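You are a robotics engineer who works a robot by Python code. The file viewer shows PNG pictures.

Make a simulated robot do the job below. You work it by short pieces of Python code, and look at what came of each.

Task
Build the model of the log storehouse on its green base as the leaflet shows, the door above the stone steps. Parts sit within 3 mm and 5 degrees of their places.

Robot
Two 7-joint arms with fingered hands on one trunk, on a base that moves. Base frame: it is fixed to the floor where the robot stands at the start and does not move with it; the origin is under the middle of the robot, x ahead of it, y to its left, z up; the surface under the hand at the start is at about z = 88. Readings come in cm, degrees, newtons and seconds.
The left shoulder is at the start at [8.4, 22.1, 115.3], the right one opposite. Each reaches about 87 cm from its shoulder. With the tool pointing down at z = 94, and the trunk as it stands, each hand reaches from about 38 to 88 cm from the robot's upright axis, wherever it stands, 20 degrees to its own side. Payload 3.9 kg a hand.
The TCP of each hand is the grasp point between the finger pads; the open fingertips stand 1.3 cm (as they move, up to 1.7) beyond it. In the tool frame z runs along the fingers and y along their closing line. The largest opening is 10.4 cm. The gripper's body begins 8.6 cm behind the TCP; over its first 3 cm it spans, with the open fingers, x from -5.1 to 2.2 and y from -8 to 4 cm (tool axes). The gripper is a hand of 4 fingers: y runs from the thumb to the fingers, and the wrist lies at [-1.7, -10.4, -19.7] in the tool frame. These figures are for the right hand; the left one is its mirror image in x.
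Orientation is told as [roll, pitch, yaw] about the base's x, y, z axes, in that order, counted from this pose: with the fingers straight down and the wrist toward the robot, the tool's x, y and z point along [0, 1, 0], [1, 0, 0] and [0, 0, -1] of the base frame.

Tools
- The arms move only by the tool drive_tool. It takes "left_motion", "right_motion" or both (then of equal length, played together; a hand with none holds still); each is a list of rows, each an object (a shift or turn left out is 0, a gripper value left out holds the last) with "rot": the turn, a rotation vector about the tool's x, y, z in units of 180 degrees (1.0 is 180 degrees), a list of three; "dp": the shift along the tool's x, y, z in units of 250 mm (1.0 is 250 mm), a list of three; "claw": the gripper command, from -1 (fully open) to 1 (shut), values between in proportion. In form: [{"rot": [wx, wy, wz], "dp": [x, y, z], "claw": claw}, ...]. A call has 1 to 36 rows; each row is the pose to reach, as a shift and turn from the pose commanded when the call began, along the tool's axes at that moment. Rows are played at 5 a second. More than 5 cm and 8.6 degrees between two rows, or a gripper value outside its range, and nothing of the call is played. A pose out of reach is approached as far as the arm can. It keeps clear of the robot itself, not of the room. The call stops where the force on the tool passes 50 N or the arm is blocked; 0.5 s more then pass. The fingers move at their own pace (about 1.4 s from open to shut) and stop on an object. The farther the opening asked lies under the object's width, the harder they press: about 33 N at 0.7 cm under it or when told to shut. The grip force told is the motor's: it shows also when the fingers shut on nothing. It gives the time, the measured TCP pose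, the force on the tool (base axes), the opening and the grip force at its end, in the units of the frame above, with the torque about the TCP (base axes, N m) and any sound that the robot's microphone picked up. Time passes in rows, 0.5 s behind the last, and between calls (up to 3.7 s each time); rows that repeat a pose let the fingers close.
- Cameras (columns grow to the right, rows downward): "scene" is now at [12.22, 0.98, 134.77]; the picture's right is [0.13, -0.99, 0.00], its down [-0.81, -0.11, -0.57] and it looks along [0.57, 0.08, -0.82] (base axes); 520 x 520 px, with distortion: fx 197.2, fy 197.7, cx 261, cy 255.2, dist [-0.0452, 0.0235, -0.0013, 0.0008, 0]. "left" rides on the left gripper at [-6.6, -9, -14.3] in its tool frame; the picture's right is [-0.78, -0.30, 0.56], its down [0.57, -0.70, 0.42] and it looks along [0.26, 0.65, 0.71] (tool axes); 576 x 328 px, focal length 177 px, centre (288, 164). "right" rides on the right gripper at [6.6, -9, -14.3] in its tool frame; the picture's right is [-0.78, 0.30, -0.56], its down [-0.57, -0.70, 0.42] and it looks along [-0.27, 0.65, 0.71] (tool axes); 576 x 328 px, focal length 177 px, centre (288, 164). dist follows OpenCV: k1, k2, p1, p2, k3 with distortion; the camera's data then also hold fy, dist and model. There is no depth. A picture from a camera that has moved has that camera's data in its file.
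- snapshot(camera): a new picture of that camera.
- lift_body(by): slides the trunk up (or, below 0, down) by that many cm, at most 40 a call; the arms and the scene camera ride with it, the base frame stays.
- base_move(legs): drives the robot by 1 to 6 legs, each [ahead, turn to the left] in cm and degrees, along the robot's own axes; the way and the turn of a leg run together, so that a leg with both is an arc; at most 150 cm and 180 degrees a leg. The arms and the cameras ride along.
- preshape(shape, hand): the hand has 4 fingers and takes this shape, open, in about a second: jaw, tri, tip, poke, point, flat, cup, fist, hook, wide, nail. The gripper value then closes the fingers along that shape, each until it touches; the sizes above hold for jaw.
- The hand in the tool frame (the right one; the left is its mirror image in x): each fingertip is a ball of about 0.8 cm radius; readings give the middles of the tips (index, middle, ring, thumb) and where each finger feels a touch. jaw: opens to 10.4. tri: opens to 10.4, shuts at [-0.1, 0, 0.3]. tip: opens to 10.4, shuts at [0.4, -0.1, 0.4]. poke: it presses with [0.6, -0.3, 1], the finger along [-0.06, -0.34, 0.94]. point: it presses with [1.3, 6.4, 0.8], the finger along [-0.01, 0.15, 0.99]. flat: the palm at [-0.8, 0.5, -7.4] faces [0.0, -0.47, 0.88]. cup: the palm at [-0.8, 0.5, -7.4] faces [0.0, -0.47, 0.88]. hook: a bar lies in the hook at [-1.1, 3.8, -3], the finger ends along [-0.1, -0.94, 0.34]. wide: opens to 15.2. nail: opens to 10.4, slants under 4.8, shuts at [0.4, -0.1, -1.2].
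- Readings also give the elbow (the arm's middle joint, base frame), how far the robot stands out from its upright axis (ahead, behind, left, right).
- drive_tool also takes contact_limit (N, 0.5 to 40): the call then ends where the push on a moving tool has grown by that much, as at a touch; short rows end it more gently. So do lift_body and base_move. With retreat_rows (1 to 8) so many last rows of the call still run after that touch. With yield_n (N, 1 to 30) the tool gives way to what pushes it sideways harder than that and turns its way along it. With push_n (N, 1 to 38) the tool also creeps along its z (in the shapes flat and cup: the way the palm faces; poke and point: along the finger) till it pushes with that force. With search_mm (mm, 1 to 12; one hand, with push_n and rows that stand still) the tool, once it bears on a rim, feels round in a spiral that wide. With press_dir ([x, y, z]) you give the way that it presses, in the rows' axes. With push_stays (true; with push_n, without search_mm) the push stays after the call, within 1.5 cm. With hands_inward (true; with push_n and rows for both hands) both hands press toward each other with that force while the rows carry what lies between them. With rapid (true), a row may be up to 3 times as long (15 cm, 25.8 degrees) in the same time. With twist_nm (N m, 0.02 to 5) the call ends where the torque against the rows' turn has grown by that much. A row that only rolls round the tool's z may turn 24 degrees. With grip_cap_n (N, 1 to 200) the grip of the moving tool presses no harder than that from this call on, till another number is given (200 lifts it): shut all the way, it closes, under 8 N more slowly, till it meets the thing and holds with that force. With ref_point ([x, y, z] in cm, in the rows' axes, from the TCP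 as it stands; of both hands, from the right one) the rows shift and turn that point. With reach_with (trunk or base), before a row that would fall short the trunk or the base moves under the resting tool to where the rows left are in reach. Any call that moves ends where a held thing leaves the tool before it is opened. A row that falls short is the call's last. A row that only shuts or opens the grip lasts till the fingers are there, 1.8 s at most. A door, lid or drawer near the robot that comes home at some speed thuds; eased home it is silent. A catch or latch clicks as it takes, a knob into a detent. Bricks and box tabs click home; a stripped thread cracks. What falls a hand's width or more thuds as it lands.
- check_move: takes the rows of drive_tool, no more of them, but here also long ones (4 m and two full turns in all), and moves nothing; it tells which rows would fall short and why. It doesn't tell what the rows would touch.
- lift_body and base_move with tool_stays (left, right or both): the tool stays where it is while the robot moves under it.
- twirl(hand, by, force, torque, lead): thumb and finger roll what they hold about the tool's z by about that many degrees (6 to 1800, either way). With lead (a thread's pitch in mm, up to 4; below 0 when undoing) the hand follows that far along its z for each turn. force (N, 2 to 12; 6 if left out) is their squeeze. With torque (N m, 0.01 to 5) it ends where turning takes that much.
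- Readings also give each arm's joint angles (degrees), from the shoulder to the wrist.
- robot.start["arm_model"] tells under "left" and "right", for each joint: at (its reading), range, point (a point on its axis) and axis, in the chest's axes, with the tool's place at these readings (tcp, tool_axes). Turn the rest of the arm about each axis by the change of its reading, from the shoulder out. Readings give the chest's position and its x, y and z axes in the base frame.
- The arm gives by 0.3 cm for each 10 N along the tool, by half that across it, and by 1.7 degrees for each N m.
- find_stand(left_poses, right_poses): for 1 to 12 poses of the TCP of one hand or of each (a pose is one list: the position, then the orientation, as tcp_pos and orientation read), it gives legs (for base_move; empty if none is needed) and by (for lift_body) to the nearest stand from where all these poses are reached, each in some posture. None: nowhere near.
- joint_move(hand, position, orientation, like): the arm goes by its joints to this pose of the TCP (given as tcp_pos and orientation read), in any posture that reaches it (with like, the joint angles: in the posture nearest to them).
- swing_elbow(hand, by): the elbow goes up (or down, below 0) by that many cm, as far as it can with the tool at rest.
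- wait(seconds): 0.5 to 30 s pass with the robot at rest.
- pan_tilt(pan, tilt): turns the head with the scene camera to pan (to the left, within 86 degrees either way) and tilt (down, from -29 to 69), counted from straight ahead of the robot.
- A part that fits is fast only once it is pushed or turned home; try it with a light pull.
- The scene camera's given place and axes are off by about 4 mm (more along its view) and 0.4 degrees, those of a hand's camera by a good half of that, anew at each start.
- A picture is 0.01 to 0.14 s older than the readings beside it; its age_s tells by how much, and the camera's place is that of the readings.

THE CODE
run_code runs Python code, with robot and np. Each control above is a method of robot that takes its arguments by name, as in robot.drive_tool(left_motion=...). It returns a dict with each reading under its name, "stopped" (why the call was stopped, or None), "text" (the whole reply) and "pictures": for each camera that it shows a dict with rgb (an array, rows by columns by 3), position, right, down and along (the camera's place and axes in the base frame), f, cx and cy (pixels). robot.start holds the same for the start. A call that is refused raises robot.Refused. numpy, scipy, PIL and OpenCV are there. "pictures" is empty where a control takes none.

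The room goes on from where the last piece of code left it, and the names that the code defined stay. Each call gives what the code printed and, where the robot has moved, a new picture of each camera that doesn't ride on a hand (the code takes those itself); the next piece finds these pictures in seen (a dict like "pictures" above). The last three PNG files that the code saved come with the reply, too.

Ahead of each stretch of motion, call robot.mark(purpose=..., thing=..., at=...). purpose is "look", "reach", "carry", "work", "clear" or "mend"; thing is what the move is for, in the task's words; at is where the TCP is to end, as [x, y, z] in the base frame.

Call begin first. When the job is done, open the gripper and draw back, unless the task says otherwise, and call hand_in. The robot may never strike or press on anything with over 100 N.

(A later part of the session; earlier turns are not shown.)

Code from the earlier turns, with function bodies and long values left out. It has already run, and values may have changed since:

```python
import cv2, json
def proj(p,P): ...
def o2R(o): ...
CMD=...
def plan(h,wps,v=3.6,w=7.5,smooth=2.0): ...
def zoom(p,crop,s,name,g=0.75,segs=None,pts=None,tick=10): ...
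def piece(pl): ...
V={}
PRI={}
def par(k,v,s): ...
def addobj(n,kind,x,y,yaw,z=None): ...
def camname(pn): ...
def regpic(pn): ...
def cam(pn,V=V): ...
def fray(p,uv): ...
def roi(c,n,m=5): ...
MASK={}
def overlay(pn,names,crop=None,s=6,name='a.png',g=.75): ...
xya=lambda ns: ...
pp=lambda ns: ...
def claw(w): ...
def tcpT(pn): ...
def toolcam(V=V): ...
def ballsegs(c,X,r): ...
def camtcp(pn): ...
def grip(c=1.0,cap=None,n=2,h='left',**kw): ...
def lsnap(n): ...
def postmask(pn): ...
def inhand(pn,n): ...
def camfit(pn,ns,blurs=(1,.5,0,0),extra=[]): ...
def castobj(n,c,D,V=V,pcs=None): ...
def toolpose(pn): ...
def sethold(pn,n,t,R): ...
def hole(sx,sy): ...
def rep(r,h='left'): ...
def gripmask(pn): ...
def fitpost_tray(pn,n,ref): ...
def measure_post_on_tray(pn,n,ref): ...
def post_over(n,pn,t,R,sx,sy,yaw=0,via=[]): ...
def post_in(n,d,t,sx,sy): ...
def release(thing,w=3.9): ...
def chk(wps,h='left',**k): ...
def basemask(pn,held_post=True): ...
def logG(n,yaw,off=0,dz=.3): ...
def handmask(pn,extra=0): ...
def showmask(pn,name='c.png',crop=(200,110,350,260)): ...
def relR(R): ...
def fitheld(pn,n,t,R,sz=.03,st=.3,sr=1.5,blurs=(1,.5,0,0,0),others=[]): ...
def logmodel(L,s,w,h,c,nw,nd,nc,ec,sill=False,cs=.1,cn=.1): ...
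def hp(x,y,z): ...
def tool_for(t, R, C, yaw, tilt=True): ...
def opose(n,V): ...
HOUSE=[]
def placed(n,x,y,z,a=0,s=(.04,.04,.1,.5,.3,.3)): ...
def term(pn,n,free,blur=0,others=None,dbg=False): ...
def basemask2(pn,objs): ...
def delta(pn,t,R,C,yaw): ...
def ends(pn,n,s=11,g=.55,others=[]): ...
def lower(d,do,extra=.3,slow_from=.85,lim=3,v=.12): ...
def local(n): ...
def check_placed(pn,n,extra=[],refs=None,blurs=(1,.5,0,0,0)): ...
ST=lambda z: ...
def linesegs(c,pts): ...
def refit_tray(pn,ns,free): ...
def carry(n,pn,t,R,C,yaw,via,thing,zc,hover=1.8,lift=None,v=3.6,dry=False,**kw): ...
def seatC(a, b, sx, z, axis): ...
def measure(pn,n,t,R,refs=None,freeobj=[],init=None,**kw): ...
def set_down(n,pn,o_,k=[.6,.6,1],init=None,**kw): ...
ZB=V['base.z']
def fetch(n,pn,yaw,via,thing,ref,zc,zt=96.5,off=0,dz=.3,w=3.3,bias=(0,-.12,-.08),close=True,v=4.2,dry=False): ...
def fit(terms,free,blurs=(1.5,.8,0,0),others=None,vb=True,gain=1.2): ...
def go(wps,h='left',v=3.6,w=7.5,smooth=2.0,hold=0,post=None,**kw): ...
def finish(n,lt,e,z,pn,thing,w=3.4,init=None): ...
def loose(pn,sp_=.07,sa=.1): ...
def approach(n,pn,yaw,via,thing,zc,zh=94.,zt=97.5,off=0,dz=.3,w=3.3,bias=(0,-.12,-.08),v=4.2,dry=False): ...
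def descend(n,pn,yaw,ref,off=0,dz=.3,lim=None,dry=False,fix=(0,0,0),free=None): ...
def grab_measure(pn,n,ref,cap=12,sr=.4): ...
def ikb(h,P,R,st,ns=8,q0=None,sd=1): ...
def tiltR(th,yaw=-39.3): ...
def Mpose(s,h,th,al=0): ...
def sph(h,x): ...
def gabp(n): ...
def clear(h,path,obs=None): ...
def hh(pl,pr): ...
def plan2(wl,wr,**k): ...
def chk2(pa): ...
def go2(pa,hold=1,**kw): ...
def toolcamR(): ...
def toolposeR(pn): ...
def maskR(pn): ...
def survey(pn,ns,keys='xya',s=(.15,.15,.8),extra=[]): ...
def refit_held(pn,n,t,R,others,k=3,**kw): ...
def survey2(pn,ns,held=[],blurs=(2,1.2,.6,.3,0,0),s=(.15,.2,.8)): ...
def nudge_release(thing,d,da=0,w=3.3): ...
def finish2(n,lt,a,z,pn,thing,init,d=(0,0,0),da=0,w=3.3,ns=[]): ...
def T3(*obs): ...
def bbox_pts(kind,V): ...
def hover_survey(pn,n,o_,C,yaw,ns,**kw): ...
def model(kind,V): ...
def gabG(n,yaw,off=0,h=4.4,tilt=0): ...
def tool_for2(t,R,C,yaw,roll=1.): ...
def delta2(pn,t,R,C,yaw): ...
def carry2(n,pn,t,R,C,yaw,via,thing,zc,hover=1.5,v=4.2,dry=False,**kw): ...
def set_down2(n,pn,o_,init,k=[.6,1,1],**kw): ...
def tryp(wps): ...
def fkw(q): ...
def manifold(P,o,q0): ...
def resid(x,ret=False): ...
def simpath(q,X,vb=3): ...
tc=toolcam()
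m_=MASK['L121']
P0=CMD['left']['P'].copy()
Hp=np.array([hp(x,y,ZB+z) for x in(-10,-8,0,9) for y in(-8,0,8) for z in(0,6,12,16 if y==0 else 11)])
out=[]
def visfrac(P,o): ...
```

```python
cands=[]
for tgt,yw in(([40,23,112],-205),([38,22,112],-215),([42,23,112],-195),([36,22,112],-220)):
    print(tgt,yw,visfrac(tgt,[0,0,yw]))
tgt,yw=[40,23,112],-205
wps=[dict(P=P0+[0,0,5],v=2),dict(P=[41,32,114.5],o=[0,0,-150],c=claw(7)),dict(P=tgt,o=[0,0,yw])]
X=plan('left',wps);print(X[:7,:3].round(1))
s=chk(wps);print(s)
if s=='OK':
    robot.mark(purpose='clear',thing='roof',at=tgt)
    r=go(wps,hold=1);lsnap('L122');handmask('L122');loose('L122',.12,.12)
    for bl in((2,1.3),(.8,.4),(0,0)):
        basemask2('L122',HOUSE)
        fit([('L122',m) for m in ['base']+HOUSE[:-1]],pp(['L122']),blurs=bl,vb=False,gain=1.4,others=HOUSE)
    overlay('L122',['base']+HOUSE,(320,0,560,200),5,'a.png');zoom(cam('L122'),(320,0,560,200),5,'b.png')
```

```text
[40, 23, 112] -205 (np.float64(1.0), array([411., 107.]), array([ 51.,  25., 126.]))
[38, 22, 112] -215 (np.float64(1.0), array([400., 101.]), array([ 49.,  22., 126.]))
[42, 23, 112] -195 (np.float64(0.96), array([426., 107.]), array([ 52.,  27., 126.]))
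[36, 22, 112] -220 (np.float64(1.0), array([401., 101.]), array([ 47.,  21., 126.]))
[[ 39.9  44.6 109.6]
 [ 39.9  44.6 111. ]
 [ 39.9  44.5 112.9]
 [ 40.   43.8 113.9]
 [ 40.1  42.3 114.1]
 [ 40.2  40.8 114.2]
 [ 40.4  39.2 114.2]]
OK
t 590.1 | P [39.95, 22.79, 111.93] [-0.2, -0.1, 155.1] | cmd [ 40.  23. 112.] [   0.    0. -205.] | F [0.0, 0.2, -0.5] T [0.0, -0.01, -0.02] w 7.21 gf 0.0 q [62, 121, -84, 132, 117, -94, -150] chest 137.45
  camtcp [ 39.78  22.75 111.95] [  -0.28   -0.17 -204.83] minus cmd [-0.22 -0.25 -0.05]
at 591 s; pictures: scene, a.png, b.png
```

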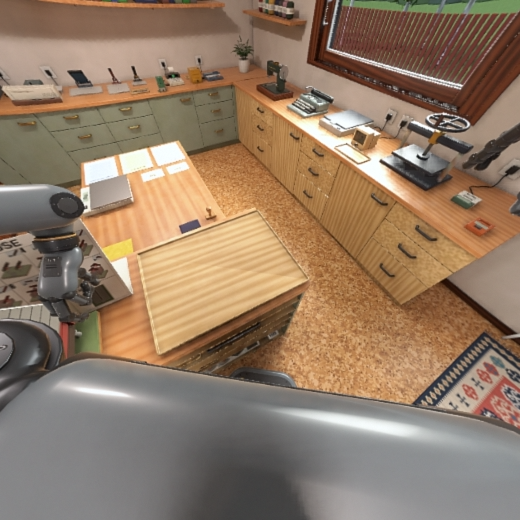

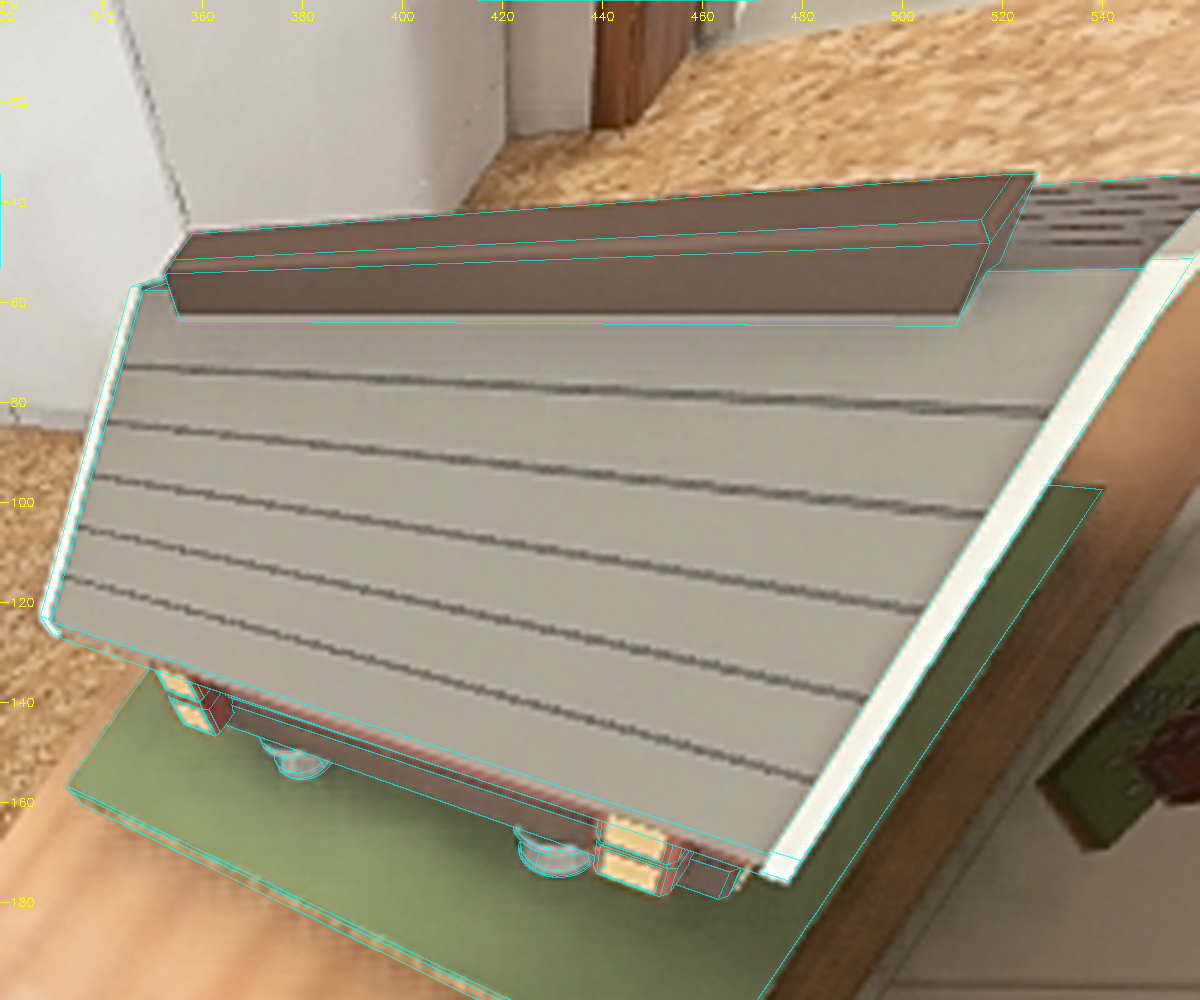

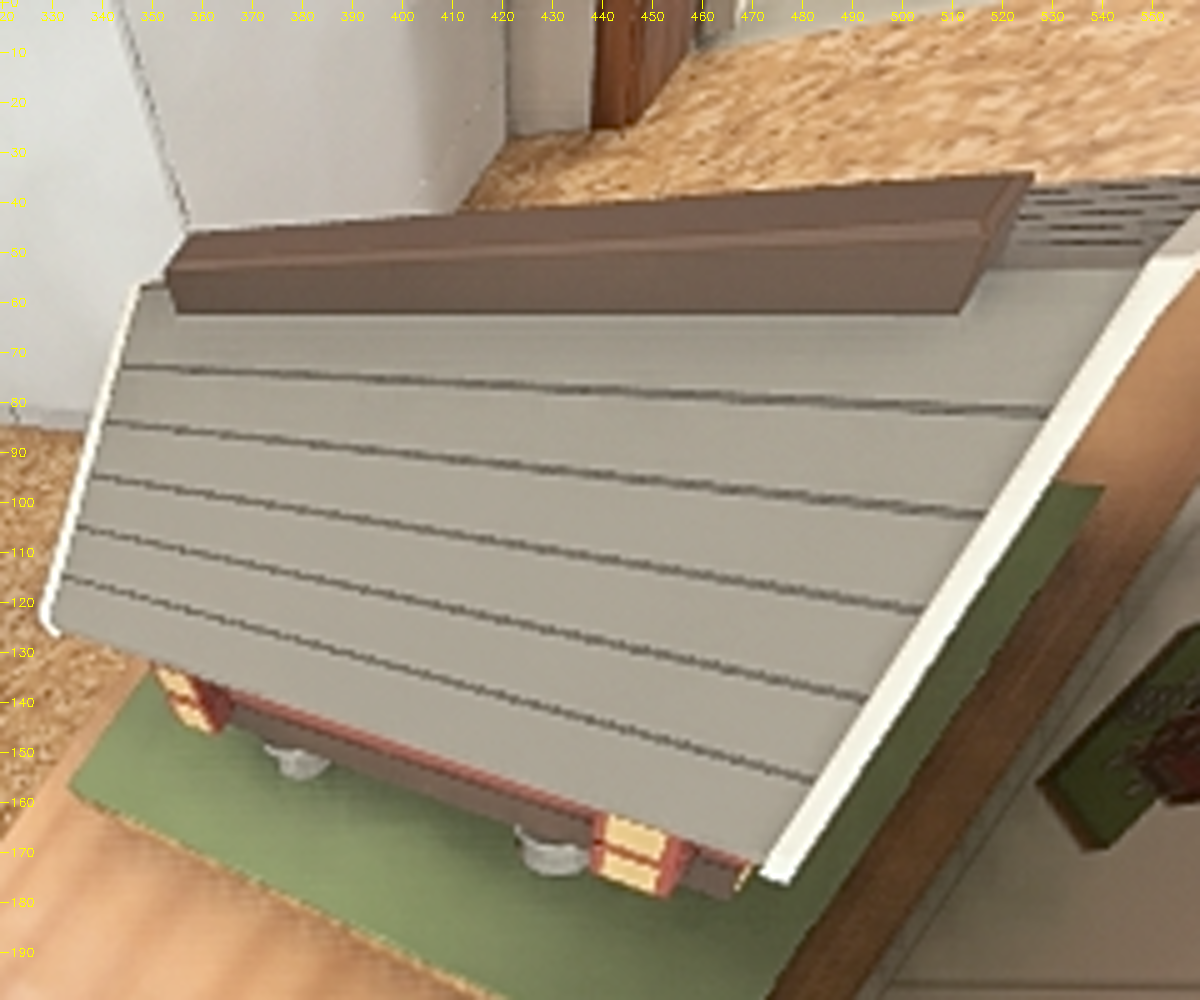

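```python
V['rt']=0.5
for k,s_ in zip('xyzrpa',(.2,.2,.2,1,1,1)):PRI['roof.'+k]=(V['roof.'+k],s_)
basemask2('L122',HOUSE)
fit([('L122',m) for m in ['base']+HOUSE],pp(['L122'])+['roof.'+k for k in 'xyzrpa'],blurs=(.8,.4,0,0),vb=False,gain=1.3,others=HOUSE);local('roof')
fit([(pn,m) for pn in('L121','L122') for m in ['base']+HOUSE],pp(['L121','L122'])+['roof.'+k for k in 'xyzrpa'],blurs=(.4,0,0),vb=False,gain=1.2,others=HOUSE);print('two views:')
for n in HOUSE:local(n)
zoom(cam('L122'),(0,0,576,328),2,'a.png')
pr=robot.snapshot(camera='right')['pictures']['right'];from PIL import Image;Image.fromarray(pr['rgb']).resize((1152,656)).save('b.png')
```

```text
roof on base [ 0.05 -0.16 11.14] rpy [  0.13   0.03 179.73]
two views:
p1 on base [4.5  5.5  2.65] rpy [0. 0. 0.]
p2 on base [ 4.5  -5.5   2.65] rpy [0. 0. 0.]
p3 on base [-4.52  5.49  2.65] rpy [0. 0. 0.]
p4 on base [-4.58 -5.53  2.65] rpy [0. 0. 0.]
sill1 on base [-0.02  5.5   3.84] rpy [0.   0.   0.49]
sill2 on base [-0.02 -5.51  3.84] rpy [0.  0.  0.4]
d1 on base [-6.88 -0.08  5.04] rpy [ 0.    0.   89.77]
sA on base [7.08 0.08 5.04] rpy [ 0.    0.   90.13]
lE on base [0.11 5.49 6.23] rpy [0.   0.   0.28]
lB on base [ 0.11 -5.53  6.23] rpy [0.   0.   0.33]
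d2 on base [-6.94  0.03  7.43] rpy [ 0.    0.   89.55]
sB on base [7.09 0.02 7.43] rpy [ 0.    0.   89.96]
lF on base [0.04 5.45 8.63] rpy [0.   0.   0.06]
lC on base [ 0.04 -5.57  8.63] rpy [ 0.    0.   -0.05]
d3 on base [-6.96 -0.12  9.83] rpy [ 0.   0.  89.9]
sC on base [ 7.02 -0.09  9.83] rpy [ 0.    0.   89.73]
lA on base [ 0.08  5.37 11.03] rpy [ 0.    0.   -0.09]
lD on base [ 0.09 -5.66 11.03] rpy [0.  0.  0.1]
g2 on base [-6.87 -0.16 11.05] rpy [ 0.    0.   89.96]
g1 on base [ 7.13 -0.18 11.05] rpy [ 0.    0.   89.85]
roof on base [ 0.05 -0.15 11.13] rpy [ -0.01   0.03 179.74]
at 593 s; pictures: a.png, b.png
```

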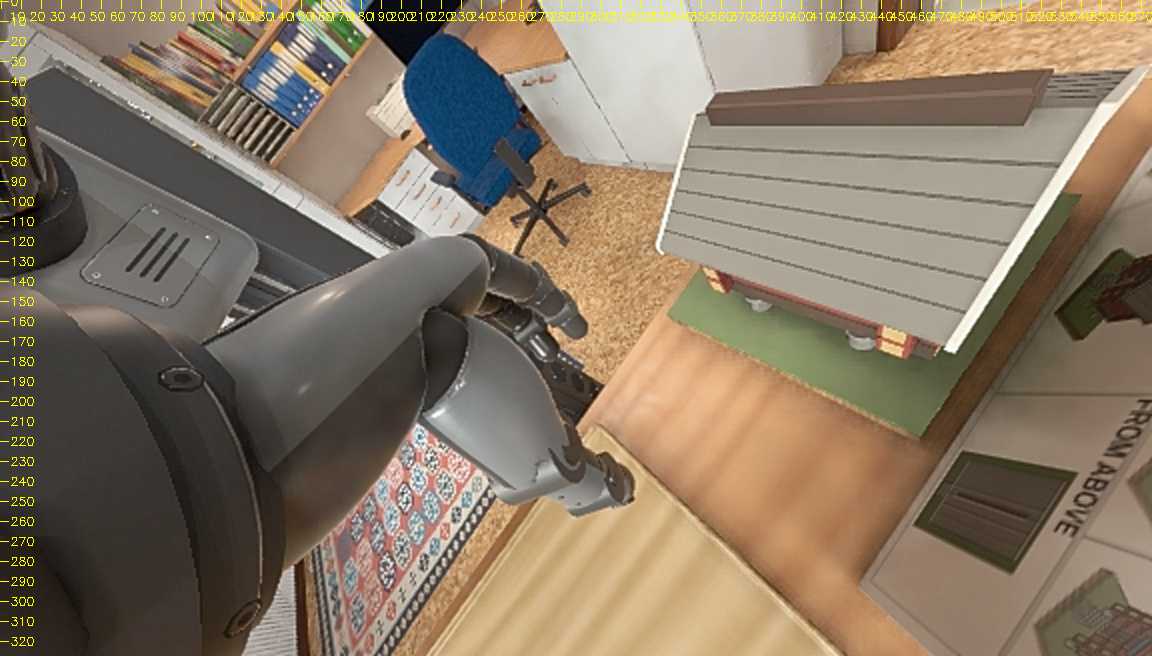

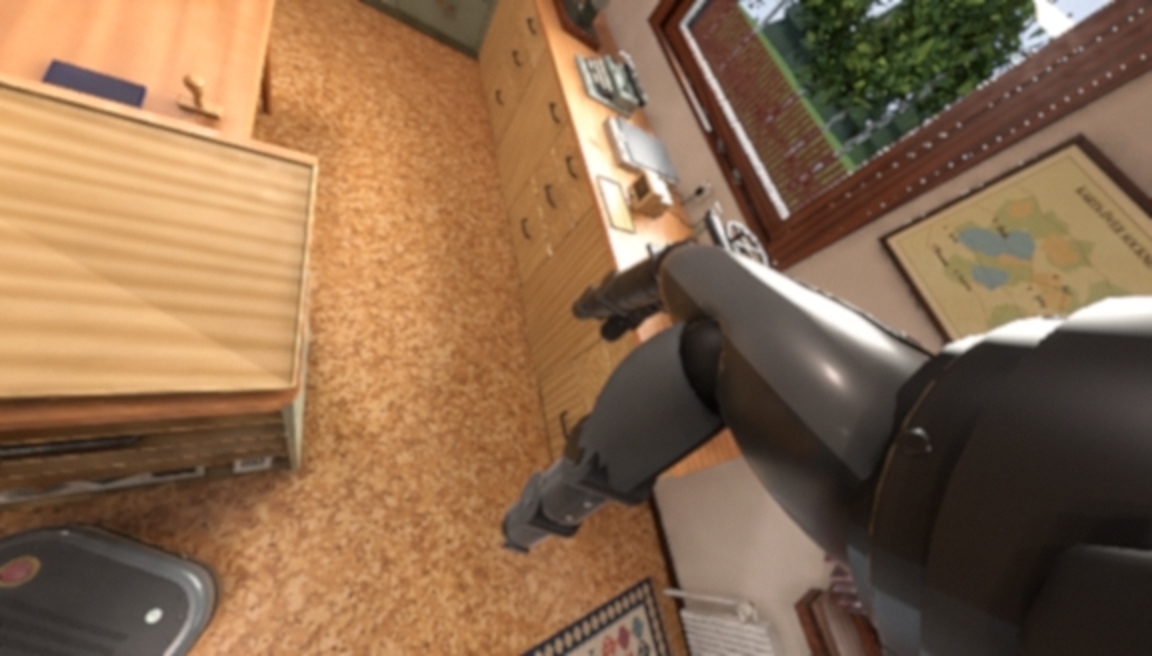

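```python
zoom(cam('L122'),(450,215,550,295),11,'a.png')
```

```text
at 593 s; pictures: a.png
```

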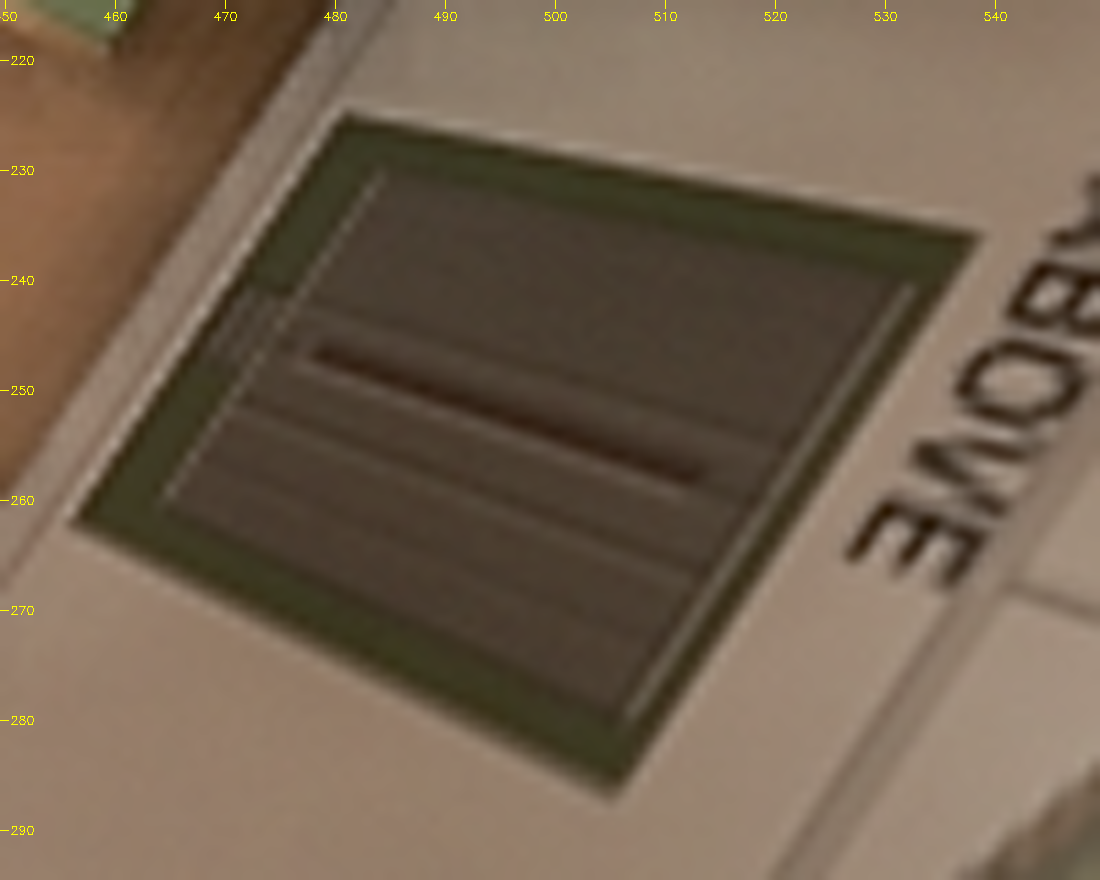

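```python
src=np.float32([[480.8,224.8],[538.8,235.8],[505,287.3],[455.5,262.2]]);dst=np.float32([[-V['bf'],V['bw']],[V['br'],V['bw']],[V['br'],-V['bw']],[-V['bf'],-V['bw']]])
H=cv2.getPerspectiveTransform(src,dst)
print(cv2.perspectiveTransform(np.float32([[[484.3,230],[464.7,260],[532.2,240.5],[506.5,279.8]]]),H))
```

```text
[[[-9.85  8.67]
  [-9.57 -8.12]
  [ 9.7   8.65]
  [ 9.73 -8.33]]]
at 593 s; pictures: none, as the robot has not moved
```

Request:
hand_in()

```text
Handed in.
```

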